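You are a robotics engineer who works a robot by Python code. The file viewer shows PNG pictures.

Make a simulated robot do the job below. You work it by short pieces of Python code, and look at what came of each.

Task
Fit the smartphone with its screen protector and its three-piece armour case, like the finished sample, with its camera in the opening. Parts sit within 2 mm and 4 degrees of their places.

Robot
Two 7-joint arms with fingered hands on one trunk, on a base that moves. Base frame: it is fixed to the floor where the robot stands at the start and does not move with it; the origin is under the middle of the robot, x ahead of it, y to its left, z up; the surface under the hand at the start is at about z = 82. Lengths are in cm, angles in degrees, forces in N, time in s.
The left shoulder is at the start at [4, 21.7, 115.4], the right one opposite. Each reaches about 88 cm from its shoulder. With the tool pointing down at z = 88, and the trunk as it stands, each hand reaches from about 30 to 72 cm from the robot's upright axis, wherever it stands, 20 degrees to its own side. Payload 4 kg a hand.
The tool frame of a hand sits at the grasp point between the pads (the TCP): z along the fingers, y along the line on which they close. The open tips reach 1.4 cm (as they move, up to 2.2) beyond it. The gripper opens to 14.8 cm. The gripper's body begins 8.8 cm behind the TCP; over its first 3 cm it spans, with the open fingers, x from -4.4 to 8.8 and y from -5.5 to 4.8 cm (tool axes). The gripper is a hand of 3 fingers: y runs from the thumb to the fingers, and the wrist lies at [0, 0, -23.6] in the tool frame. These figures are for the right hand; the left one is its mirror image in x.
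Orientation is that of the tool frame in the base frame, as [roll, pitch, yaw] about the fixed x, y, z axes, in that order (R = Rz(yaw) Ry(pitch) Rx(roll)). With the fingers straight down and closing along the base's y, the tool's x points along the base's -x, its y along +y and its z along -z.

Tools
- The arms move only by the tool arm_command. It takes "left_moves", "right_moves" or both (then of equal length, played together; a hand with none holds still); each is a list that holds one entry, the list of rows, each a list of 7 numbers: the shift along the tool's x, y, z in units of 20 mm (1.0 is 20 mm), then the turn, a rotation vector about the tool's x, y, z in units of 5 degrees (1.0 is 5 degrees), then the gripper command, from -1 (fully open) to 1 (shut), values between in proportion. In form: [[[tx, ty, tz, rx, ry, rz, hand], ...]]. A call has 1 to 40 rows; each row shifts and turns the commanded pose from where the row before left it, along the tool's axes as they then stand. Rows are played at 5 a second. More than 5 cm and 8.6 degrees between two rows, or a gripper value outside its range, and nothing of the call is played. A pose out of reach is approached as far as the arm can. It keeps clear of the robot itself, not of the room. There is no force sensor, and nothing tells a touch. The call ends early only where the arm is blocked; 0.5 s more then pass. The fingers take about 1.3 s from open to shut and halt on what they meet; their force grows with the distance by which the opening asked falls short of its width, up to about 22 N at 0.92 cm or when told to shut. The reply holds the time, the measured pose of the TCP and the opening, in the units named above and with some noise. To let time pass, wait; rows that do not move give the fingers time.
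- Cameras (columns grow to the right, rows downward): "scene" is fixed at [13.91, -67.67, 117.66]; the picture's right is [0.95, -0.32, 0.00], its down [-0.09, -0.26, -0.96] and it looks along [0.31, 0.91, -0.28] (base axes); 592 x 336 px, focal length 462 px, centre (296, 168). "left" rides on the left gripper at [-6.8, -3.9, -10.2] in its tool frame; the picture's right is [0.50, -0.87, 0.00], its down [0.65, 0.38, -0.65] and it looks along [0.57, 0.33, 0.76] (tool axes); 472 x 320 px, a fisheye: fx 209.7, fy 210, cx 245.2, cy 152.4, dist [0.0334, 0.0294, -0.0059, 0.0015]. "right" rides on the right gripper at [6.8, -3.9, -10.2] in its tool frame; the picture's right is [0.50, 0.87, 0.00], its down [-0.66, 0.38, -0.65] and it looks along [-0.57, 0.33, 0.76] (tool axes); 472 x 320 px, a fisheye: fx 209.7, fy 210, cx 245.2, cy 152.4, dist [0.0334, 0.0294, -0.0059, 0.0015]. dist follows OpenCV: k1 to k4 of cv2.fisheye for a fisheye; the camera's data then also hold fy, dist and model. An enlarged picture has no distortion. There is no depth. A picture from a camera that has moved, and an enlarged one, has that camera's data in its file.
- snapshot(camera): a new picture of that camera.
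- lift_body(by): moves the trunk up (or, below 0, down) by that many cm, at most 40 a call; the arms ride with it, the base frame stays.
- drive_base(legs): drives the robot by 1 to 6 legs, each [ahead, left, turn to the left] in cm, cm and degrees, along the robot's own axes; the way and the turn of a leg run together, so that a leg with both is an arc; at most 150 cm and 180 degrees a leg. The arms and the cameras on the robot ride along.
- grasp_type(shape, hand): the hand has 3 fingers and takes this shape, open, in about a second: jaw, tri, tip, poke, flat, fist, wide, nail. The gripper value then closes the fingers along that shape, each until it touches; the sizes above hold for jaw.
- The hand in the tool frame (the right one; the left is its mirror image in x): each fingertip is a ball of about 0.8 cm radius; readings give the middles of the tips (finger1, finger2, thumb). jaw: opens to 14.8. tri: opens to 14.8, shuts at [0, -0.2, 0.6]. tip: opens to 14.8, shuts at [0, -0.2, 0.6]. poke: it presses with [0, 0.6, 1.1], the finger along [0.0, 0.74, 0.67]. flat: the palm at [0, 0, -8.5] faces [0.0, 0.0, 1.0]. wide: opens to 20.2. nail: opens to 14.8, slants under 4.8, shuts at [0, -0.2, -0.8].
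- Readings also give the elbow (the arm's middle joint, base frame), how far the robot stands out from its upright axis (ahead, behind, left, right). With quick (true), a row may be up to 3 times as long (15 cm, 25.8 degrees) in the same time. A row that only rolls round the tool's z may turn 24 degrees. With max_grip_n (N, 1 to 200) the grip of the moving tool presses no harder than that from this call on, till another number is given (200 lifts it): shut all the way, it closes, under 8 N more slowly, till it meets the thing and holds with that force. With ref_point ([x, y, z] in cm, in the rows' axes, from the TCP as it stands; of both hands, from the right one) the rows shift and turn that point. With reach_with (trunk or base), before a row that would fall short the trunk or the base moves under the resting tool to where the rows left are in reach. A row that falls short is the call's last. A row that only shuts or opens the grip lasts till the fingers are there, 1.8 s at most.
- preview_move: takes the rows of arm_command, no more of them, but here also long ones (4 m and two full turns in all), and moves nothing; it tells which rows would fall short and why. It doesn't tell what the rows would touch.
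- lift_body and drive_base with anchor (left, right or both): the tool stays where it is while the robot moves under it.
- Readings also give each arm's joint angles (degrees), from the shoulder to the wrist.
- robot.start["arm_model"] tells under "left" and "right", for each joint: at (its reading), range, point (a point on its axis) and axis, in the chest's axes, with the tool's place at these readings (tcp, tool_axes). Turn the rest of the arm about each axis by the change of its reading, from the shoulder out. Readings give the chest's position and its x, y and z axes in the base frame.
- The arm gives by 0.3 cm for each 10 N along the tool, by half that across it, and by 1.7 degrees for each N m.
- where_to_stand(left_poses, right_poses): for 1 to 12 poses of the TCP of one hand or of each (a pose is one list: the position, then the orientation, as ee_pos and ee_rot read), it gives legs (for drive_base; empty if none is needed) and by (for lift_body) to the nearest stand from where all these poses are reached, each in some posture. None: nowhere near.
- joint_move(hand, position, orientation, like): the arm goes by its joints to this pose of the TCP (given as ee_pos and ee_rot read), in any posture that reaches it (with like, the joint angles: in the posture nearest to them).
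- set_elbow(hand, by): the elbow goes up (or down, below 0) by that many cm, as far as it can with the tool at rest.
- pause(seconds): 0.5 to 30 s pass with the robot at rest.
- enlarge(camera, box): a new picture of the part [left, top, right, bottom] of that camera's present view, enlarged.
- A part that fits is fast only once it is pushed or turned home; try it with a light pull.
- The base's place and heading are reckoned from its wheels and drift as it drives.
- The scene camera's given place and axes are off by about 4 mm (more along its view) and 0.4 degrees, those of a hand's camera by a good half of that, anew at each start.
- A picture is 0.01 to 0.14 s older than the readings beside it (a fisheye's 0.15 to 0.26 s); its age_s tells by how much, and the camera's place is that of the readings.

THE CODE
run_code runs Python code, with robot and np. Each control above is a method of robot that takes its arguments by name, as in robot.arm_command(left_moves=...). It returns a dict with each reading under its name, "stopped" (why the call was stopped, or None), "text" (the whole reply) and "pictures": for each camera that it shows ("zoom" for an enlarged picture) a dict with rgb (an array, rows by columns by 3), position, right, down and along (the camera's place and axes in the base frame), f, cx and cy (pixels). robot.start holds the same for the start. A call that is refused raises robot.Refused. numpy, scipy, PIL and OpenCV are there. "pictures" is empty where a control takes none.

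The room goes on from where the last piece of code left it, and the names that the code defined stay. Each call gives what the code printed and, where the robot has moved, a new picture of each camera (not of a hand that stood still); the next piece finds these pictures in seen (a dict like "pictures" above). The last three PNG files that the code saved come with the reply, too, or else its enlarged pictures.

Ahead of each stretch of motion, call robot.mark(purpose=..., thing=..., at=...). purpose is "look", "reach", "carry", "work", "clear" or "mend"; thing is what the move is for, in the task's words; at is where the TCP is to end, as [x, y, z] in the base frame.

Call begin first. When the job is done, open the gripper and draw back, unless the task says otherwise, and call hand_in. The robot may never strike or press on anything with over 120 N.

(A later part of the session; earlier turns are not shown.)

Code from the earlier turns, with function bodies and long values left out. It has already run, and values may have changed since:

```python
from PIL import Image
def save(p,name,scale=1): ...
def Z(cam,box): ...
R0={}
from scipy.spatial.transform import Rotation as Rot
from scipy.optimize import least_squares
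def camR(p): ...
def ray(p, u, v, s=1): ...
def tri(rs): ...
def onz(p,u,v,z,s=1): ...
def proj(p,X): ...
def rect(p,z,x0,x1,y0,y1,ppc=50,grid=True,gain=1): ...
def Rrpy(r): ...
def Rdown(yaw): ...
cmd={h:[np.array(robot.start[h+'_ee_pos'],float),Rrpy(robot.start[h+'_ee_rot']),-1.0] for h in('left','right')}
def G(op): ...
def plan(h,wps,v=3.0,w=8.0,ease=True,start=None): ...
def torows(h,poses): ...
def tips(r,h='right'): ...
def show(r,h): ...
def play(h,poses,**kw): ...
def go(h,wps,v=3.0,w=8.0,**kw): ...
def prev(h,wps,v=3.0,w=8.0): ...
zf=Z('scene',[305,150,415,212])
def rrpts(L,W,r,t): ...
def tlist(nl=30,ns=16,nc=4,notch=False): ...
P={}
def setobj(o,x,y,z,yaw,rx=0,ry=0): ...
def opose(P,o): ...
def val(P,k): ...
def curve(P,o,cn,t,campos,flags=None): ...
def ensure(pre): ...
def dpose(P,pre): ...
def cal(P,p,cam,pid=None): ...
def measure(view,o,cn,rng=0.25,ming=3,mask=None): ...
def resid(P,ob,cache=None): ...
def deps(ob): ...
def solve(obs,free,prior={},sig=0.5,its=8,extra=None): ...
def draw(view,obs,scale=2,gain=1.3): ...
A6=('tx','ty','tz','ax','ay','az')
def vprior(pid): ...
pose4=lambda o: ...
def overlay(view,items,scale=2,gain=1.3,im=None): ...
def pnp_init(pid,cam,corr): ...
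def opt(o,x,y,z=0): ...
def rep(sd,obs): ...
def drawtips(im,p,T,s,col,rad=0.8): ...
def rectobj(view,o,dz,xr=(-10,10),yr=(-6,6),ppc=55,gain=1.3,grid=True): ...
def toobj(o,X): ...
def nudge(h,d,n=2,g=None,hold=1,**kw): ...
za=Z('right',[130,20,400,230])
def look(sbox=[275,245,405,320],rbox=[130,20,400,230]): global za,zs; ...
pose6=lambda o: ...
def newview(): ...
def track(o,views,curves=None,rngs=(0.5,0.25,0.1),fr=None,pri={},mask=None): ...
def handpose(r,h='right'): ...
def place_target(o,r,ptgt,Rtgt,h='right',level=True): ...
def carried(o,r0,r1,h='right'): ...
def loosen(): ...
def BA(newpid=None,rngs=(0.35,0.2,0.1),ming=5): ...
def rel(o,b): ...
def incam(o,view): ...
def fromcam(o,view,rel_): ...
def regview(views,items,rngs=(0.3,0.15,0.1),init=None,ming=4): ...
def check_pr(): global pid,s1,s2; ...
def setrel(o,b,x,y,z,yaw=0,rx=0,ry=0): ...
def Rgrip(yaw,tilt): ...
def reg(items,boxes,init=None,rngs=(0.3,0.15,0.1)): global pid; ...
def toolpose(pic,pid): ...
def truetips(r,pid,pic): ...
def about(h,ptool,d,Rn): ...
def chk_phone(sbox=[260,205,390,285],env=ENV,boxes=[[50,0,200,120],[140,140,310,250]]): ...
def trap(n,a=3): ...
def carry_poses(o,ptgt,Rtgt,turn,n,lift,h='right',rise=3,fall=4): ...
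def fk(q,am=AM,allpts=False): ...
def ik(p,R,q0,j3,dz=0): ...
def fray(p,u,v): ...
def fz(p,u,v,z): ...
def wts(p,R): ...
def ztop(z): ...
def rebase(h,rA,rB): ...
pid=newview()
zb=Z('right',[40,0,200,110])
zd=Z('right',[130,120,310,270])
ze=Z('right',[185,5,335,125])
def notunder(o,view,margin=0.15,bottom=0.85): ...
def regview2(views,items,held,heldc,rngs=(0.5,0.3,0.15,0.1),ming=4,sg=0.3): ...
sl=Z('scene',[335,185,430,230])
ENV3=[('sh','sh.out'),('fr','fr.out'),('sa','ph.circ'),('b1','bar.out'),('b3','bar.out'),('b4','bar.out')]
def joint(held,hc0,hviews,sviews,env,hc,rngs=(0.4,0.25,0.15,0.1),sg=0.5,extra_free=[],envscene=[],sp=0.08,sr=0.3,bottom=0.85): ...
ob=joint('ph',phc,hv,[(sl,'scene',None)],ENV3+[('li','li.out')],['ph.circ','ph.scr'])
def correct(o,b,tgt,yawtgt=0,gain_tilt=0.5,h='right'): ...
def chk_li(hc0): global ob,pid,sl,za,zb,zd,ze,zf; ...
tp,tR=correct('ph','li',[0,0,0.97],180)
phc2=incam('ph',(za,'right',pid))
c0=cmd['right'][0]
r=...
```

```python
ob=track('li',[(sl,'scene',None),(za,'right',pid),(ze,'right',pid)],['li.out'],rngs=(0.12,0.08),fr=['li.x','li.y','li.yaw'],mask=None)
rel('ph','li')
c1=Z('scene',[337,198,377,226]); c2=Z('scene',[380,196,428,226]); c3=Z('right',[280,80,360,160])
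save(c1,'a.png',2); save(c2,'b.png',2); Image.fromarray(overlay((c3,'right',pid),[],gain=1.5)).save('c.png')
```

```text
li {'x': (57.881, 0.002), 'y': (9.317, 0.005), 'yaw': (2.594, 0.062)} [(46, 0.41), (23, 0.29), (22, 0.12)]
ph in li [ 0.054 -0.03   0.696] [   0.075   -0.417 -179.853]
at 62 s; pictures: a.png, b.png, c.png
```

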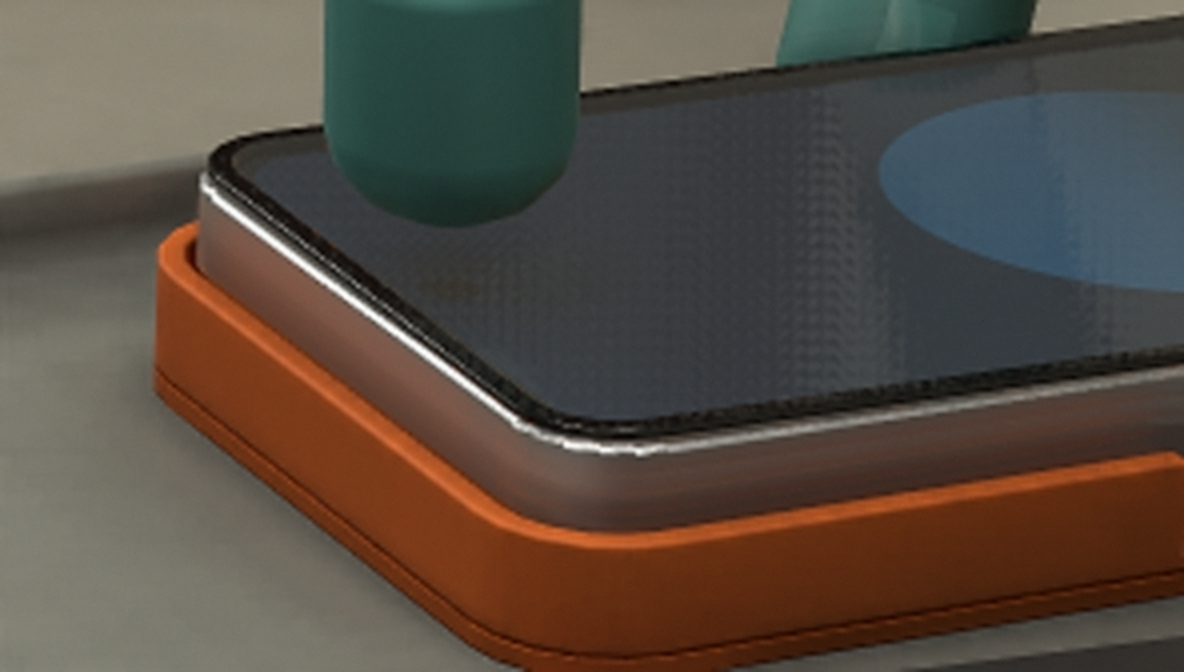

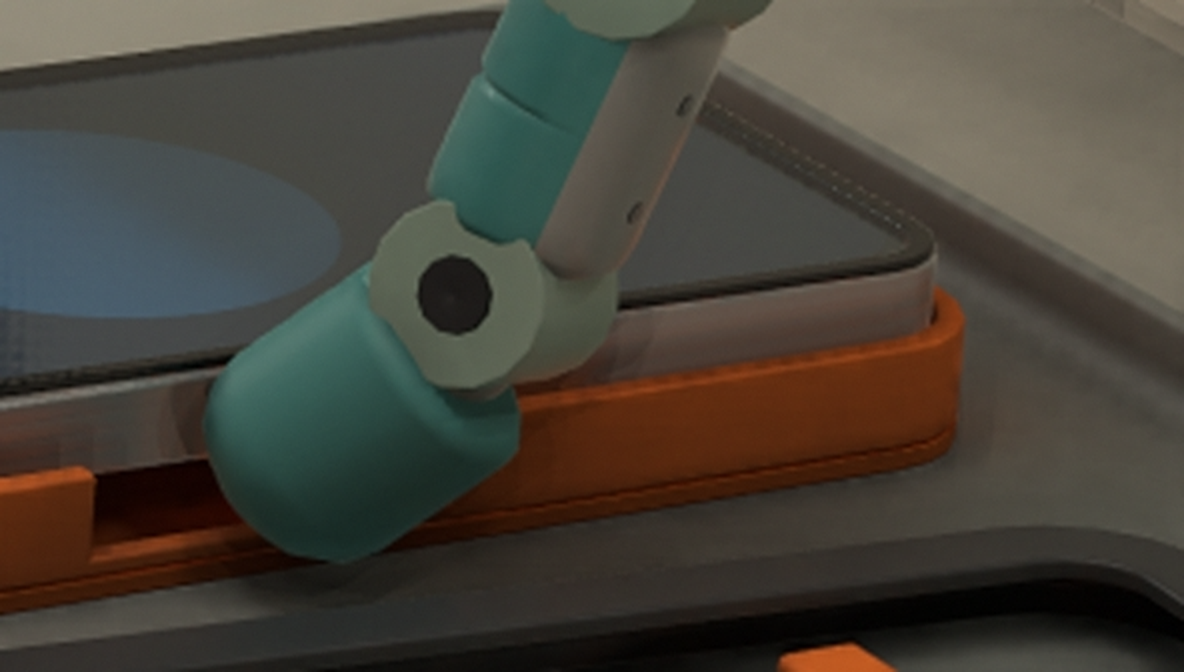

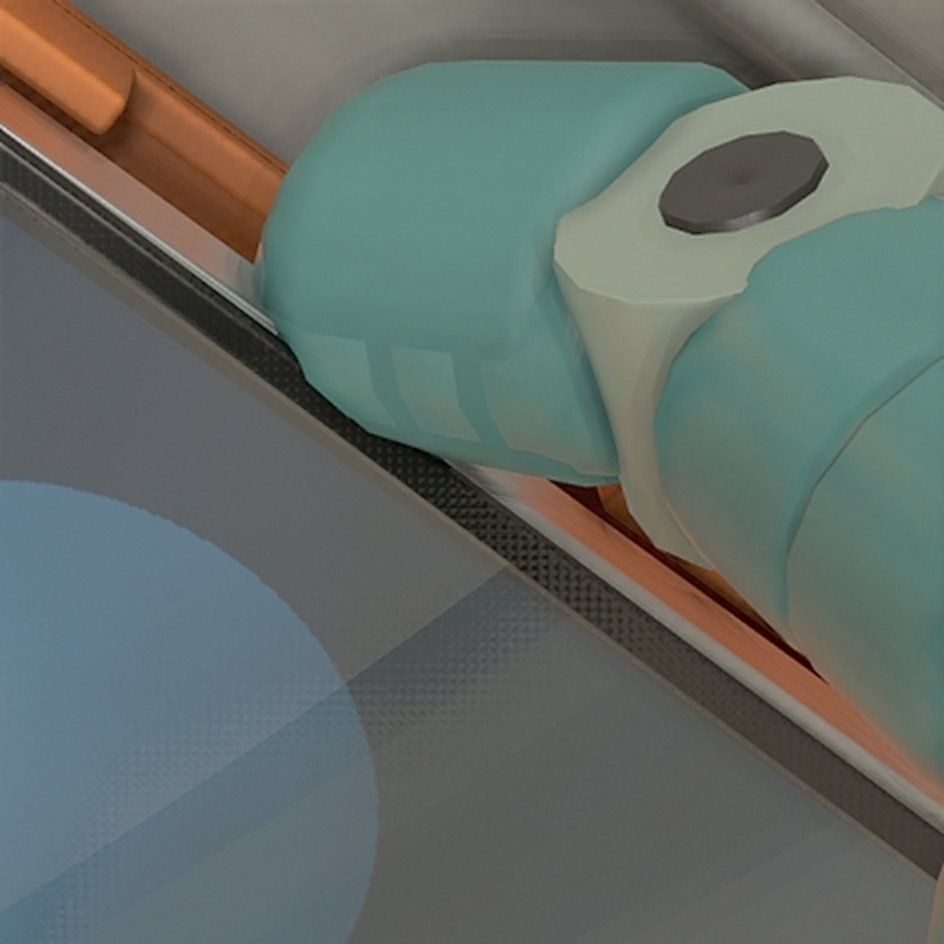

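```python
phc2=incam('ph',(za,'right',pid))
r=nudge('right',[-0.03,0.02,-0.25],2,hold=2)
chk_li(phc2)
c2=Z('scene',[380,196,428,226]); save(c2,'b.png',2)
```

```text
right t 63.1 stopped None pos [55.68, 9.62, 85.02] rot [-163.2, 0.0, 93.5] err [ 0.33 -0.16  0.54] [-0.1 -0.1  0.5] open 7.31 
  tips [[4.0, 2.33, 0.57], [-3.97, 2.35, 0.56], [-0.04, -4.35, 0.5]] J [91.5, 15.0, -114.2, 49.7, -91.4, 101.0, -163.7]
v21 [ 0.015  0.281  0.241  0.201 -0.216  0.166] [-0.1  0.  -0.2 -0.2 -0.2  0. ] [('sh', 'sh.out', 20, 0.06), ('fr', 'fr.out', 85, 0.18), ('sa', 'ph.circ', 40, 0.16), ('b1', 'bar.out', 108, 0.15), ('li', 'li.out', 13, 0.19), ('sh', 'sh.out', 21, 0.07), ('b3', 'bar.out', 108, 0.37), ('b4', 'bar.out', 38, 0.37), ('fr', 'fr.out', 84, 0.38), ('sa', 'ph.circ', 40, 0.14), ('b1', 'bar.out', 108, 0.26), ('li', 'li.out', 13, 0.45), ('ph', 'ph.circ', 35, 0.16), ('ph', 'ph.scr', 79, 0.18), ('ph', 'ph.circ', 40, 0.19), ('ph', 'ph.scr', 76, 0.24)]
ph in li [ 0.044 -0.037  0.686] [  -0.033   -0.54  -179.88 ]
[[-0.052  3.931  0.268]
 [ 0.056 -4.038  0.252]
 [-6.381 -0.182  2.26 ]]
at 63 s; pictures: scene, a.png, c.png, b.png
```

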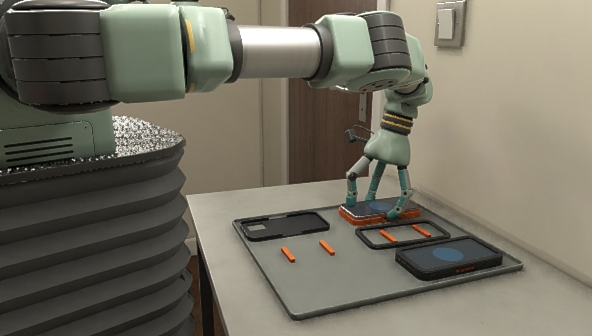

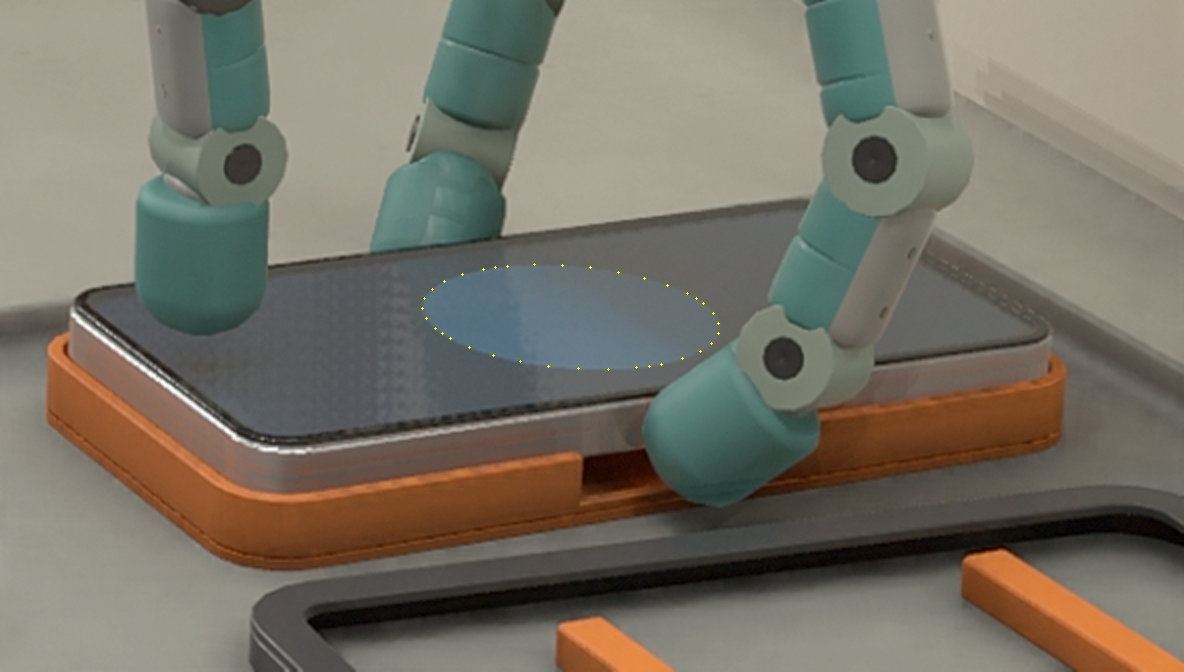

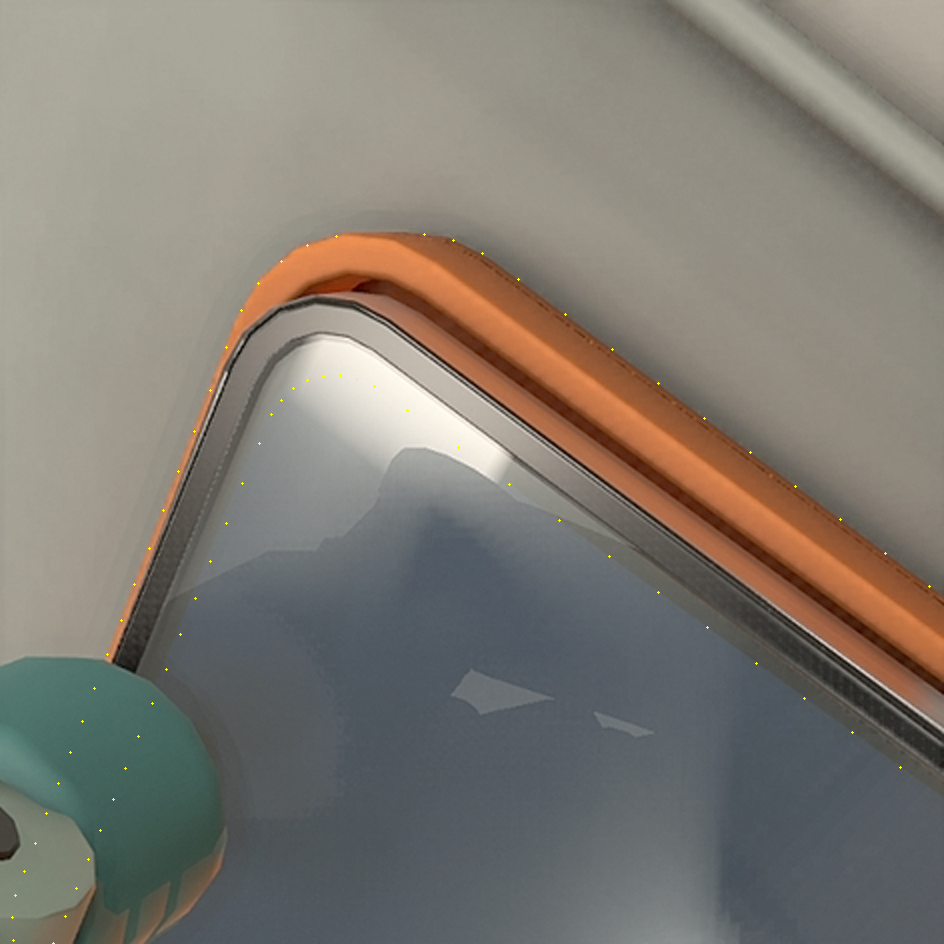

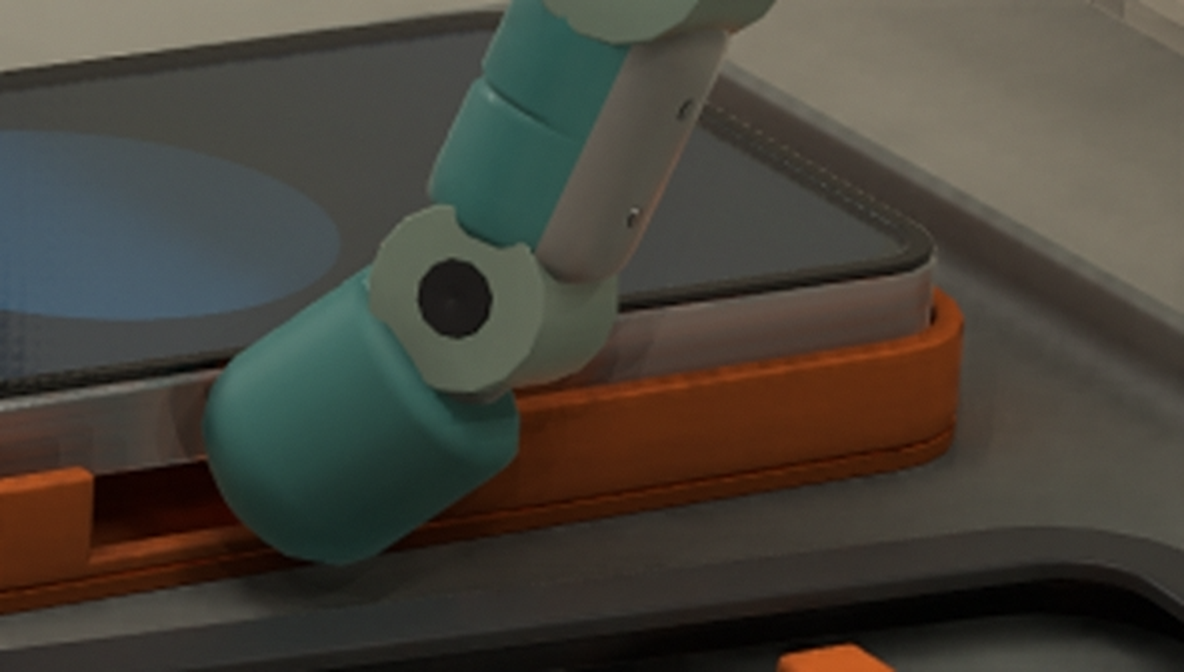

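```python
robot.mark(purpose='clear',thing='smartphone',at=[55.6,9.6,85.1])
c0=cmd['right'][0]
r=go('right',[(c0+[0,0,0.35],None,None,1),(None,None,None,1),(None,None,G(9.2),1),(None,None,None,3)])
def look_li():
    global pid,za,zb,zd,ze,sl,ob
    old=pid; pid=newview()
    for a in A6: P[pid+'.'+a]=P[old+'.'+a]
    za=Z('right',[130,20,400,230]); zb=Z('right',[40,0,200,110]); zd=Z('right',[130,120,310,270]); ze=Z('right',[180,15,280,115]); sl=Z('scene',[335,185,430,230])
    Image.fromarray(overlay((sl,'scene',None),[],gain=1.4)).save('a.png')
    Image.fromarray(overlay((za,'right',pid),[],gain=1.4)).save('b.png')
    Image.fromarray(overlay((ze,'right',pid),[],gain=1.4)).save('c.png')
look_li()
```

```text
right t 69.2 stopped None pos [55.46, 9.5, 85.0] rot [-162.8, -0.2, 93.5] err [ 0.11 -0.28  0.17] [0.1 0.3 0.5] open 9.13 
  tips [[4.57, 2.66, 0.57], [-4.58, 2.74, 0.61], [-0.04, -5.36, 0.61]] J [91.6, 15.2, -114.1, 50.2, -91.3, 101.1, -163.5]
at 69 s; pictures: scene, right, a.png, b.png, c.png
```

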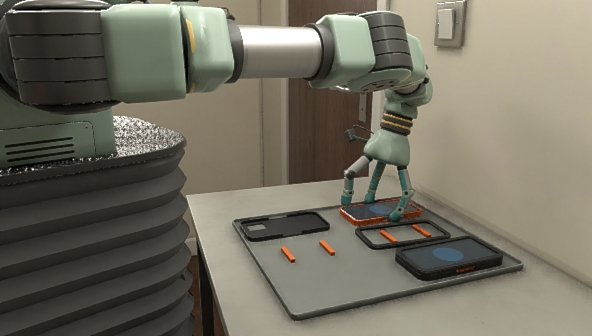

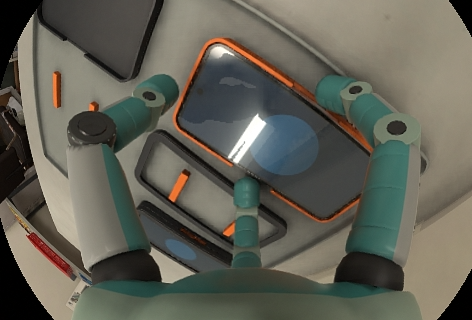

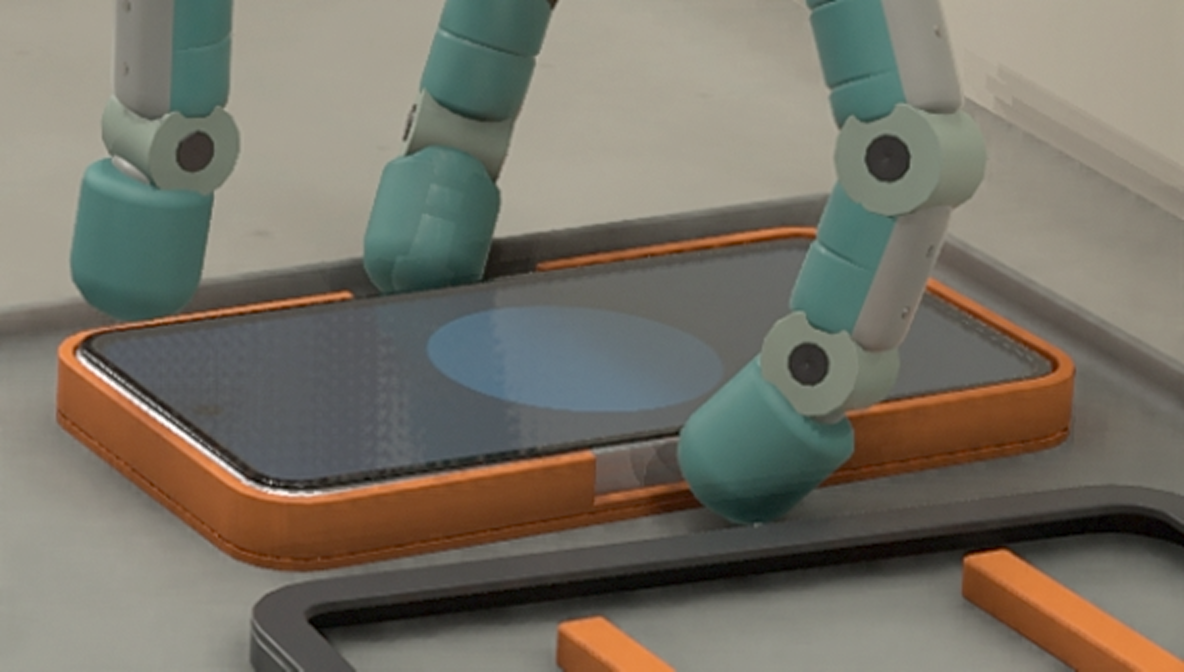

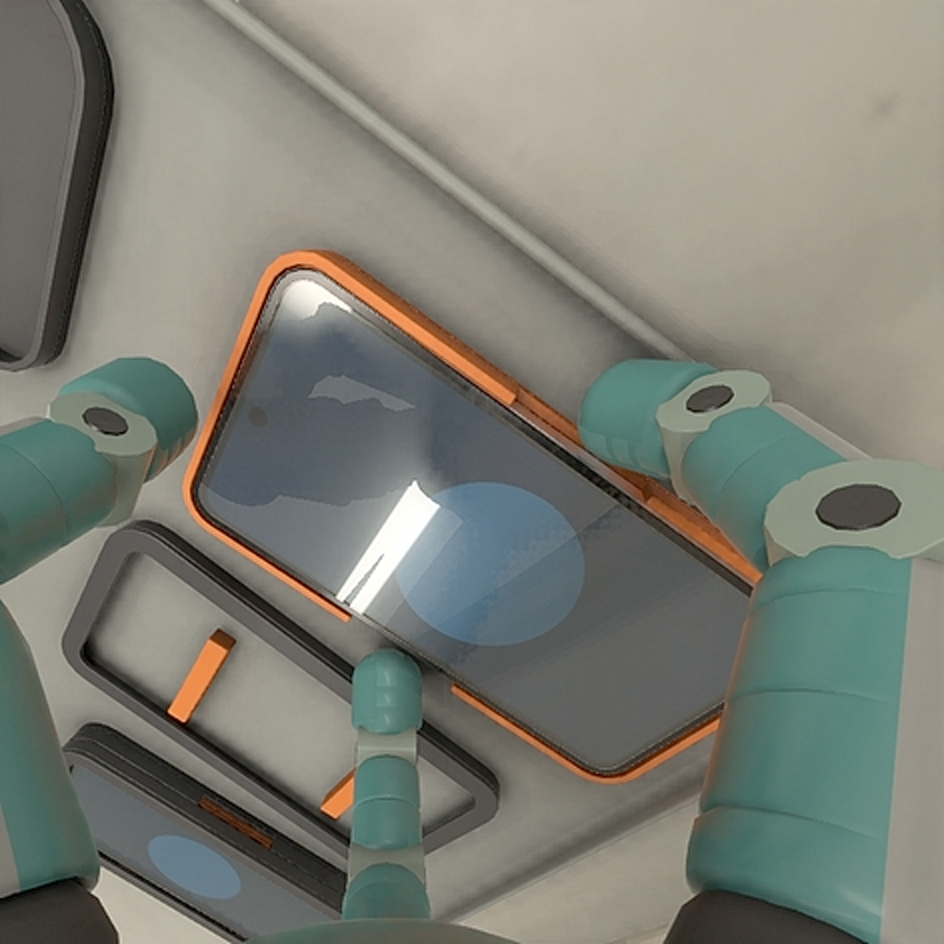

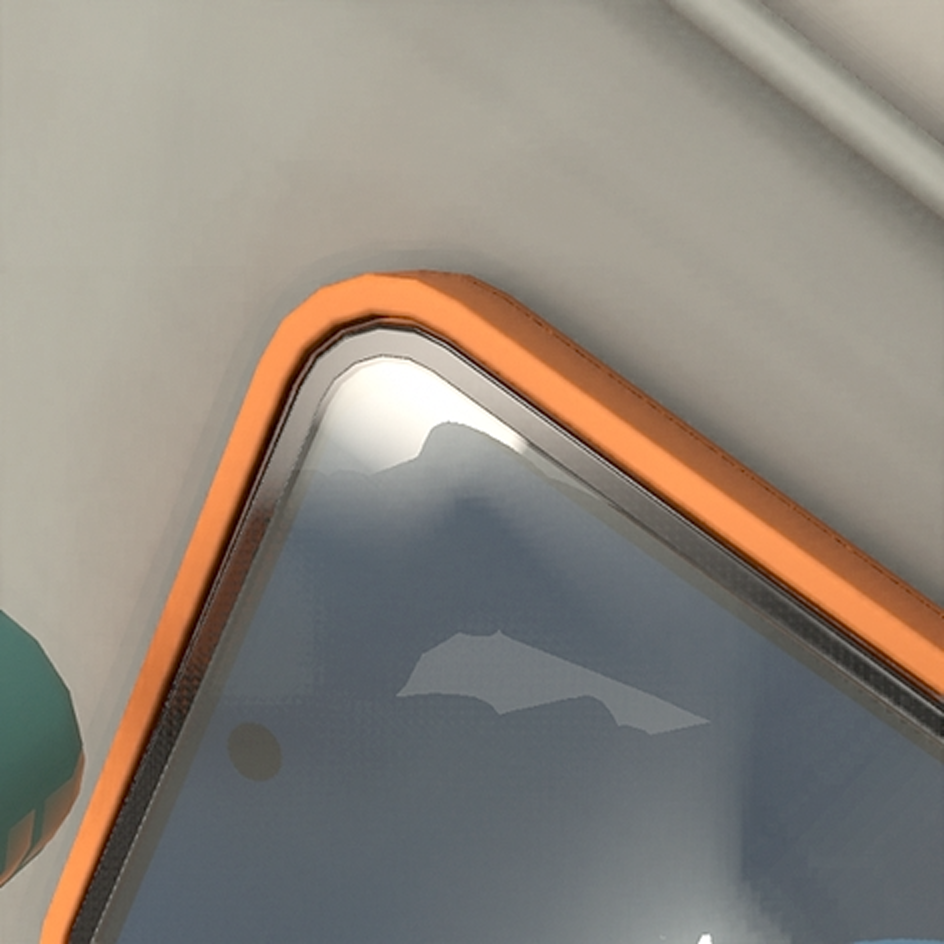

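```python
hv=[(za,'right',pid),(zb,'right',pid),(zd,'right',pid),(ze,'right',pid)]
P['li.x']+=0.17; setrel('ph','li',0,0,0,180)
regview2(hv,ENV3,'li',None,rngs=(0.3,0.15,0.1))
ob=track('li',[(sl,'scene',None),(za,'right',pid),(ze,'right',pid)],['li.out'],rngs=(0.25,0.12,0.08),fr=pose6('li'))
setrel('ph','li',0,0,0,180)
ob=track('ph',[(sl,'scene',None),(za,'right',pid)],['ph.circ'],rngs=(0.25,0.12),fr=['ph.x','ph.y','ph.z'])
ob=track('ph',[(sl,'scene',None),(za,'right',pid)],['ph.circ','ph.scr'],rngs=(0.1,0.08)); rel('ph','li')
c1=Z('scene',[337,198,377,226]); c2=Z('scene',[380,196,428,226])
Image.fromarray(overlay((c1,'scene',None),[],gain=1.4)).save('a.png'); Image.fromarray(overlay((c2,'scene',None),[],gain=1.4)).save('b.png')
```

```text
v22 [ 0.007  0.327  0.419  0.132 -0.279  0.332] [('sh.out', 20, 0.08), ('fr.out', 92, 0.1), ('ph.circ', 40, 0.11), ('bar.out', 108, 0.11), ('sh.out', 21, 0.1), ('bar.out', 108, 0.17), ('bar.out', 36, 0.21), ('fr.out', 92, 0.14), ('ph.circ', 40, 0.08), ('bar.out', 108, 0.21)]
li {'x': (58.04, 0.003), 'y': (9.247, 0.004), 'z': (83.558, 0.004), 'yaw': (3.396, 0.048), 'rx': (0.088, 0.07), 'ry': (0.054, 0.035)} [(74, 0.08), (68, 0.08), (29, 0.03)]
ph {'x': (58.037, 0.006), 'y': (9.266, 0.006), 'z': (83.495, 0.005)} [(39, 0.41), (33, 0.12)]
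ph {'x': (58.035, 0.005), 'y': (9.271, 0.004), 'z': (83.5, 0.003), 'yaw': (-176.756, 0.093), 'rx': (0.119, 0.067), 'ry': (-0.671, 0.048)} [(39, 0.14), (53, 0.24), (33, 0.16), (86, 0.17)]
ph in li [-0.003  0.025 -0.058] [  0.207  -0.617 179.847]
at 69 s; pictures: a.png, b.png
```

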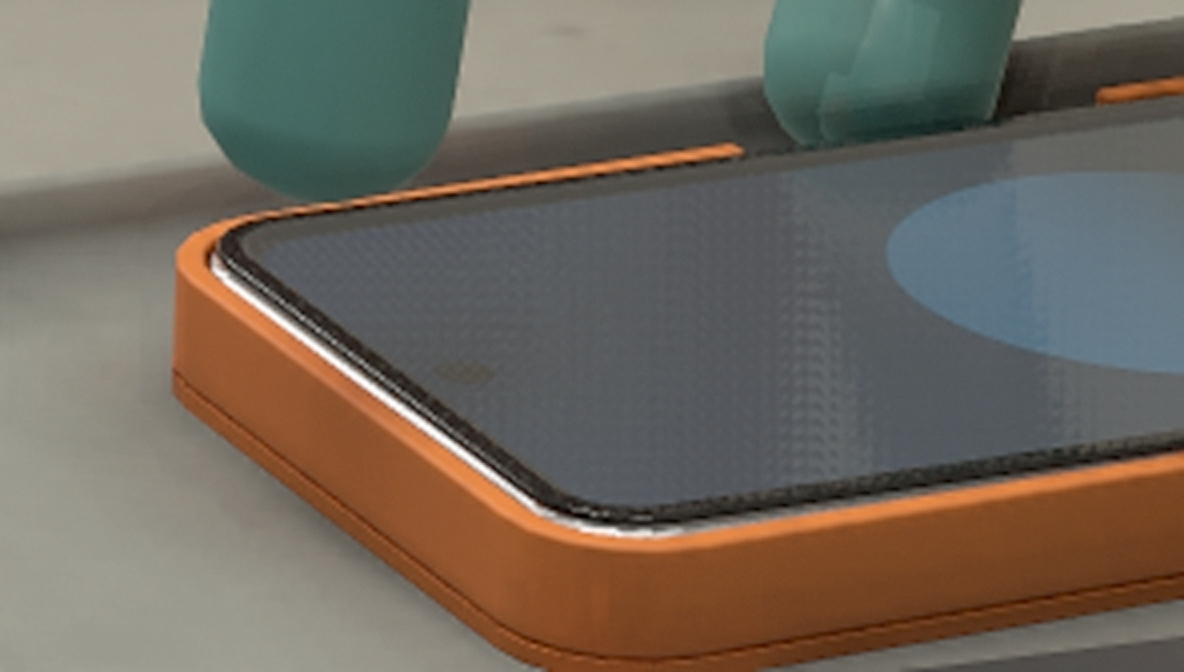

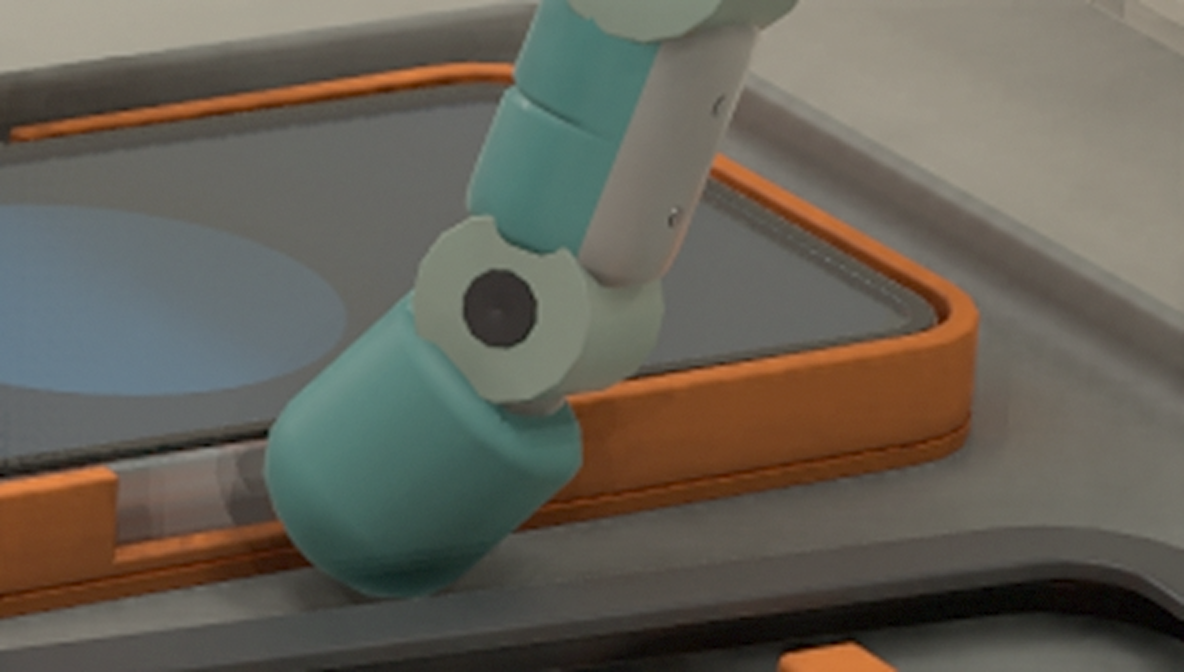

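```python
def sdrr(p,L,W,r):
    q=np.abs(p)-[L/2-r,W/2-r]; return np.linalg.norm(np.maximum(q,0),axis=-1)+np.minimum(q.max(-1),0)-r
DIRS=np.array([[0.866,0.5],[-0.866,0.5],[0,-1]])
def balls(cx,cy,yaw,rr,off=0.25):
    R=Rdown(yaw).as_matrix()[:2,:2]; return np.array([cx,cy])+(DIRS*(rr+off))@R.T
for tx in(-2.3,-2.6,-2.9):
    def f(x):
        b=balls(*x); return np.r_[sdrr(b,15.39,7.76,1.2)-np.array([1.03,1.03,0.97]),b[2,0]-tx]
    s=least_squares(f,[tx,0.8,180,6.2]); print(tx,s.x,'opening',2*s.x[3]-1.6,balls(*s.x).tolist())
    if tx==-2.6: gx=s.x
Image.fromarray(np.vstack([rectobj((za,'right',pid),'li',-0.55,xr=(-10,10),yr=(2,8)),rectobj((R0['orange'],'right','v0'),'li',-0.55,xr=(-10,10),yr=(2,8))])).save('a.png')
Rg=Rdown(P['li.yaw']+gx[2]); pg=opt('li',gx[0],gx[1],0.6); print(pg)
Rs=Rdown(P['sh.yaw']+gx[2]); ps=opt('sh',gx[0],gx[1],0.6+0.58); print(ps)
pf=opt('fr',0,0.9,0.75); Rf=Rdown(P['fr.yaw']+180)
prev('right',[(cmd['right'][0]+[0,0,2.5],None,None),(pg+[0,0,2.5],Rg,None),(pg,None,None),(pg+[0,0,3],None,None),(ps+[0,0,2],Rs,None),(ps,None,None),(pf+[0,0,3],Rf,None),(pf,None,None)],v=4.5,w=8.5)
```

```text
-2.3 [ -2.868  -1.285 174.342   5.893] opening 10.185927518773243 [[2.123493096673461, -4.866029102716302], [-8.464282870190349, -3.8170439806800136], [-2.2619204739094636, 4.828015392652716]]
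-2.6 [ -3.018  -1.285 175.004   5.843] opening 10.085792664100628 [[1.9735372929369341, -4.779423923180633], [-8.539263500341843, -3.860379362624305], [-2.4869238191559804, 4.784717981761599]]
-2.9 [ -3.168  -1.285 175.676   5.794] opening 9.987271146671823 [[1.8235028075358684, -4.692822228721915], [-8.614282730887195, -3.903647095868502], [-2.711924199966588, 4.741417940265183]]
[55.104  7.784 84.159]
[34.694  7.49  84.443]
every row is in reach
right fingertips at the last pose, as now bent (base frame): [[61.7, -3.4, 83.5], [52.5, -3.1, 83.5], [57.3, 4.8, 83.4]]
at 69 s; pictures: scene, a.png
```

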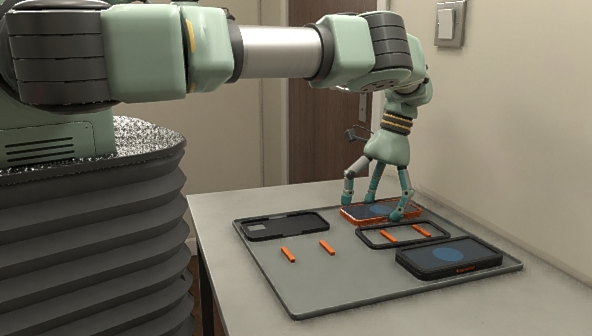

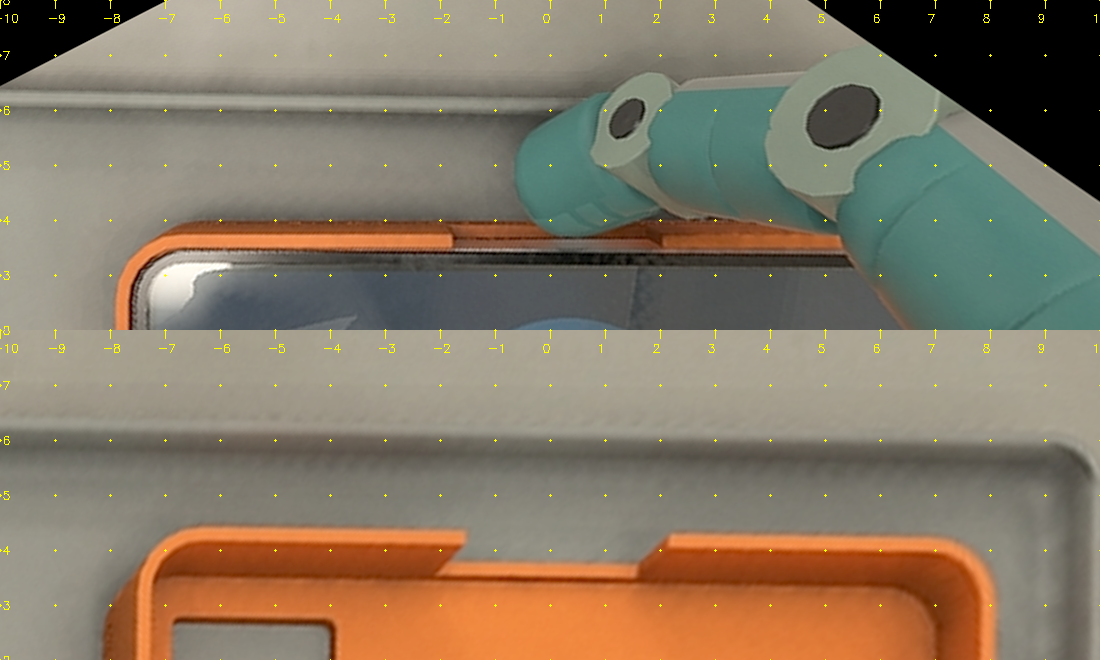

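```python
x0=[-2,-1.5,179,6.2]
for tx in(-1.6,-1.8,-1.9,-2.0,-2.1,-2.2,-2.3):
    def f(x):
        b=balls(*x); return np.r_[sdrr(b,15.39,7.76,1.2)-np.array([0.95,0.92,0.9]),b[2,0]-tx]
    s=least_squares(f,x0,xtol=1e-12,ftol=1e-12); x0=s.x; print(tx,s.x,'opening %.2f'%(2*s.x[3]-1.6),balls(*s.x).round(2).tolist(),round(s.cost,5))
```

```text
-1.6 [ -1.696  -1.571 179.131   6.102] opening 10.60 [[3.76, -4.83], [-7.24, -4.66], [-1.6, 4.78]] 0.0
-1.8 [ -1.969  -1.529 178.466   6.061] opening 10.52 [[3.41, -4.83], [-7.52, -4.54], [-1.8, 4.78]] 0.0
-1.9 [ -2.123  -1.498 177.966   6.032] opening 10.46 [[3.2, -4.83], [-7.67, -4.44], [-1.9, 4.78]] 0.0
-2.0 [ -2.298  -1.454 177.261   5.992] opening 10.38 [[2.95, -4.83], [-7.85, -4.31], [-2.0, 4.78]] 0.0
-2.1 [ -2.522  -1.383 176.079   5.927] opening 10.25 [[2.6, -4.83], [-8.07, -4.1], [-2.1, 4.78]] 0.0
-2.2 [ -2.806  -1.263 174.158   5.818] opening 10.04 [[2.11, -4.82], [-8.34, -3.75], [-2.19, 4.77]] 0.00027
-2.3 [ -2.856  -1.263 174.379   5.801] opening 10.00 [[2.06, -4.79], [-8.37, -3.76], [-2.26, 4.76]] 0.00268
at 69 s; pictures: none, as the robot has not moved
```

```python
hp,hR=toolpose(za,pid)
def to_true(ptrue,Rtrue,pic,pid,h='right'):
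    """command that brings the true tool pose to ptrue,Rtrue"""
    hp,hR=toolpose(pic,pid); return cmd[h][0]+(ptrue-hp),Rtrue*hR.inv()*cmd[h][1]
Rw=Rdown(P['li.yaw']+270)
pw=opt('li',-2.05,-0.05,0.05)-Rw.apply([0,2.68,0.6]); print(pw)
tp,tR=to_true(pw,Rw,za,pid)
robot.mark(purpose='reach',thing='liner with the phone',at=[float(x) for x in pw])
c0=cmd['right'][0].copy()
r=go('right',[(c0+[0,0,1.4],None,None,2),(tp+[0,0,1.4],tR,G(9.65),4),(None,None,None,1)])
old=pid; pid=newview()
for a in A6: P[pid+'.'+a]=P[old+'.'+a]
def hviews(boxes): 
    global za
    pics=[Z('right',b) for b in boxes]; za=pics[0]; return [(p,'right',pid) for p in pics]
hv=hviews([[130,20,400,230],[40,0,200,130],[130,120,310,270]])
regview2(hv,ENV3+[('li','li.out'),('ph','ph.circ')],None,None,rngs=(0.5,0.3,0.15,0.1))
print(toobj('li',truetips(r,pid,za)))
sl=Z('scene',[320,180,430,240]); save(sl,'a.png',2)
Image.fromarray(overlay((za,'right',pid),[('li','li.out'),('ph','ph.circ'),('fr','fr.out')],gain=1.4)).save('b.png')
```

```text
[53.321  8.917 84.21 ]
right t 71.2 stopped None pos [53.17, 9.37, 85.75] rot [179.7, 0.0, 93.5] err [ 0.16 -0.25  0.29] [-0.   0.   0.3] open 9.58 
  tips [[4.81, 2.83, 0.62], [-4.82, 2.74, 0.54], [-0.08, -5.64, 0.72]] J [97.1, 24.1, -113.5, 83.7, -105.4, 83.3, -128.9]
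v23 [ 0.025  0.293  0.151  0.185 -0.254  0.282] [('sh.out', 15, 0.08), ('fr.out', 99, 0.16), ('ph.circ', 40, 0.15), ('bar.out', 108, 0.25), ('li.out', 69, 0.23), ('ph.circ', 40, 0.13), ('sh.out', 16, 0.1), ('bar.out', 80, 0.11), ('li.out', 12, 0.52), ('fr.out', 99, 0.14), ('ph.circ', 40, 0.13), ('bar.out', 83, 0.31), ('li.out', 24, 0.28), ('ph.circ', 25, 0.23)]
[[ -1.96    4.783   1.567]
 [ -2.08   -4.847   1.669]
 [-10.444  -0.082   1.429]]
at 71 s; pictures: scene, right, a.png, b.png
```

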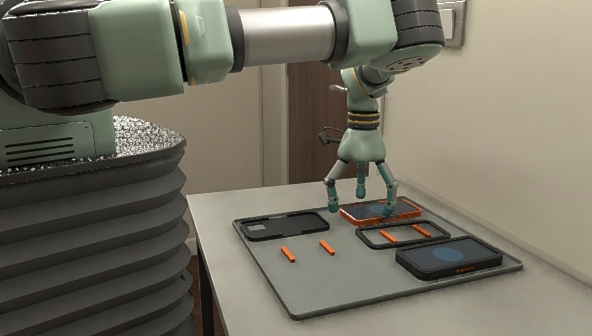

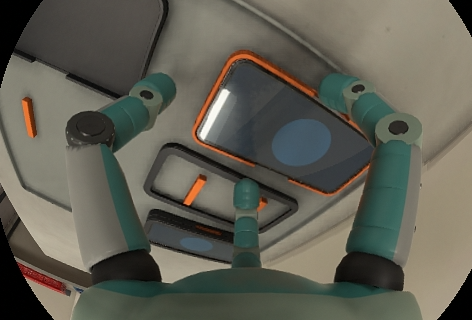

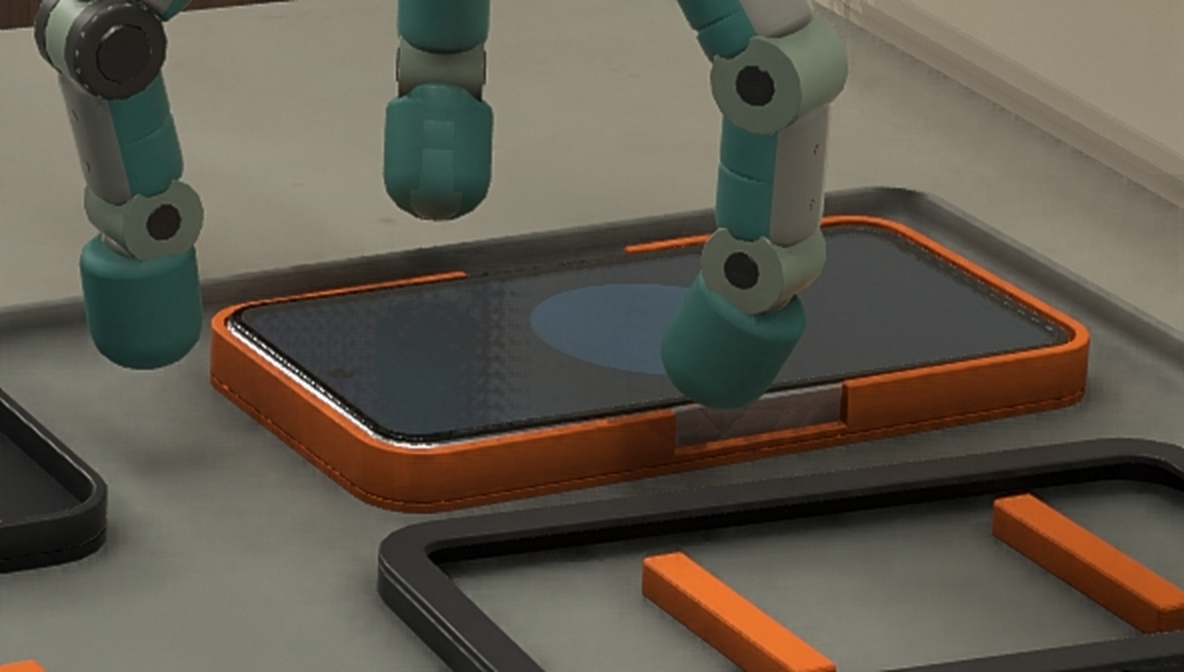

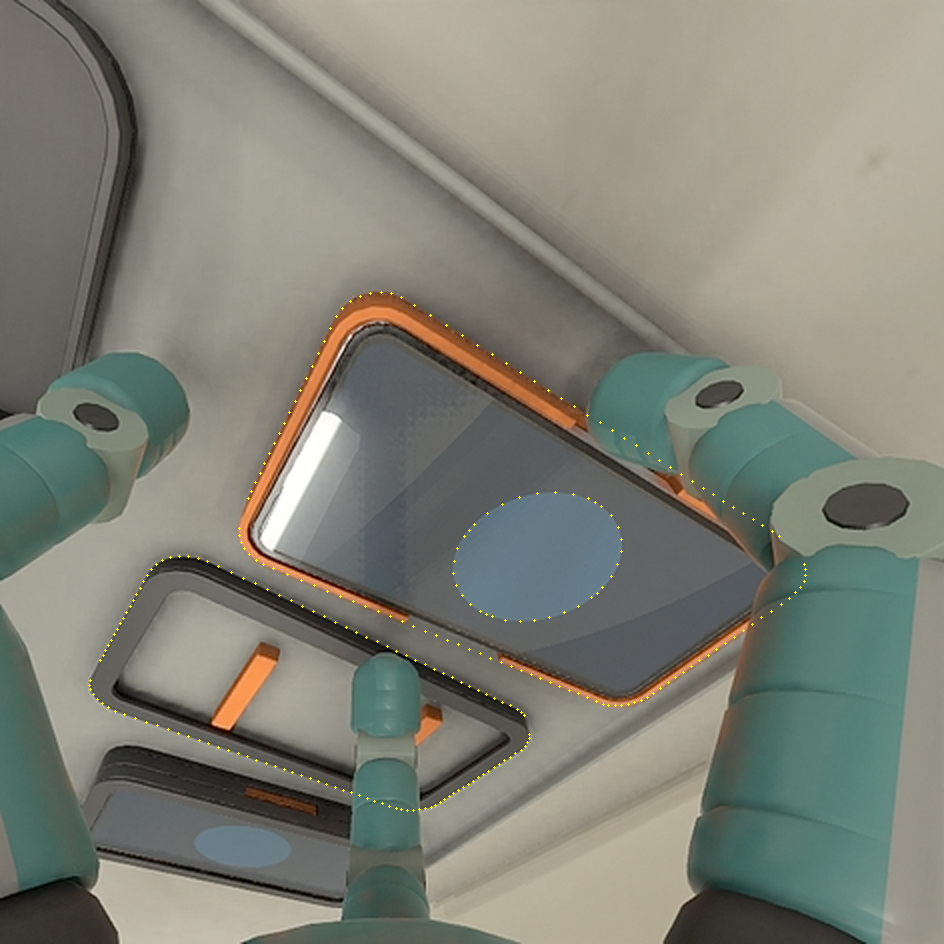

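```python
c0=cmd['right'][0].copy()
r=go('right',[(c0+[0,0,-1.1],None,None,2),(c0+[0,0,-1.54],None,None,2),(None,None,None,1)])
r=go('right',[(None,None,1.0,1),(None,None,None,3)])
def chk_liner(env,sbox,boxes=[[130,20,400,230],[40,0,200,130],[130,120,310,270]],rngs=(0.4,0.2,0.1)):
    global pid,hv,sl
    old=pid; pid=newview()
    for a in A6: P[pid+'.'+a]=P[old+'.'+a]
    hv=hviews(boxes); sl=Z('scene',sbox)
    regview2(hv,env,'li',None,rngs=(0.4,0.2,0.1))
    track('li',[(sl,'scene',None),hv[0]],['li.out'],rngs=rngs)
    setrel('ph','li',0,0,-0.08,180)
    track('ph',[(sl,'scene',None),hv[0]],['ph.circ'],rngs=(0.25,0.12),fr=['ph.x','ph.y','ph.z'])
    track('ph',[(sl,'scene',None),hv[0]],['ph.circ','ph.scr'],rngs=(0.1,0.08)); rel('ph','li')
    print(toobj('li',truetips(r,pid,za)))
    Image.fromarray(overlay((sl,'scene',None),[('li','li.out')],gain=1.3)).save('a.png')
    Image.fromarray(overlay((za,'right',pid),[('li','li.out'),('ph','ph.circ')],gain=1.4)).save('b.png')
P['li.x']-=0.2
chk_liner([('sh','sh.out'),('sa','ph.circ'),('b1','bar.out'),('b2','bar.out'),('b4','bar.out'),('fr','fr.out')],[320,180,430,240])
```

```text
right t 72.3 stopped None pos [53.14, 9.31, 84.17] rot [179.7, 0.0, 93.5] err [ 0.13 -0.31  0.25] [-0.   0.   0.3] open 9.58 
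  tips [[4.81, 2.83, 0.62], [-4.82, 2.74, 0.54], [-0.08, -5.64, 0.72]] J [95.4, 24.0, -113.8, 83.2, -106.1, 81.9, -128.3]
right t 75.3 stopped None pos [53.18, 9.3, 84.13] rot [179.7, 0.0, 93.5] err [ 0.17 -0.32  0.21] [-0.   0.   0.3] open 6.81 
  tips [[4.35, 2.38, 0.58], [-4.27, 2.35, 0.61], [0.05, -3.27, 0.53]] J [95.3, 24.0, -113.8, 83.1, -106.1, 81.8, -128.3]
v24 [-0.024  0.315  0.173 -0.024 -0.247  0.4  ] [('sh.out', 19, 0.21), ('ph.circ', 40, 0.15), ('bar.out', 95, 0.24), ('bar.out', 44, 0.28), ('fr.out', 85, 0.11), ('sh.out', 20, 0.13), ('ph.circ', 40, 0.14), ('bar.out', 103, 0.18), ('bar.out', 43, 0.29), ('fr.out', 85, 0.11)]
li {'x': (58.227, 0.008), 'y': (9.25, 0.007), 'z': (83.621, 0.005), 'yaw': (3.341, 0.08), 'rx': (0.158, 0.088), 'ry': (0.424, 0.039)} [(62, 0.11), (48, 0.15)]
ph {'x': (58.218, 0.007), 'y': (9.259, 0.007), 'z': (83.491, 0.005)} [(21, 0.11), (40, 0.06)]
ph {'x': (58.228, 0.006), 'y': (9.25, 0.005), 'z': (83.474, 0.004), 'yaw': (-176.697, 0.1), 'rx': (-0.656, 0.074), 'ry': (-0.424, 0.053)} [(21, 0.26), (39, 0.35), (40, 0.18), (73, 0.51)]
ph in li [ 0.002  0.    -0.148] [ -0.499   0.    179.962]
[[-2.557  4.233 -0.157]
 [-2.612 -4.386 -0.155]
 [-8.22  -0.05  -0.156]]
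at 75 s; pictures: scene, right, a.png, b.png
```

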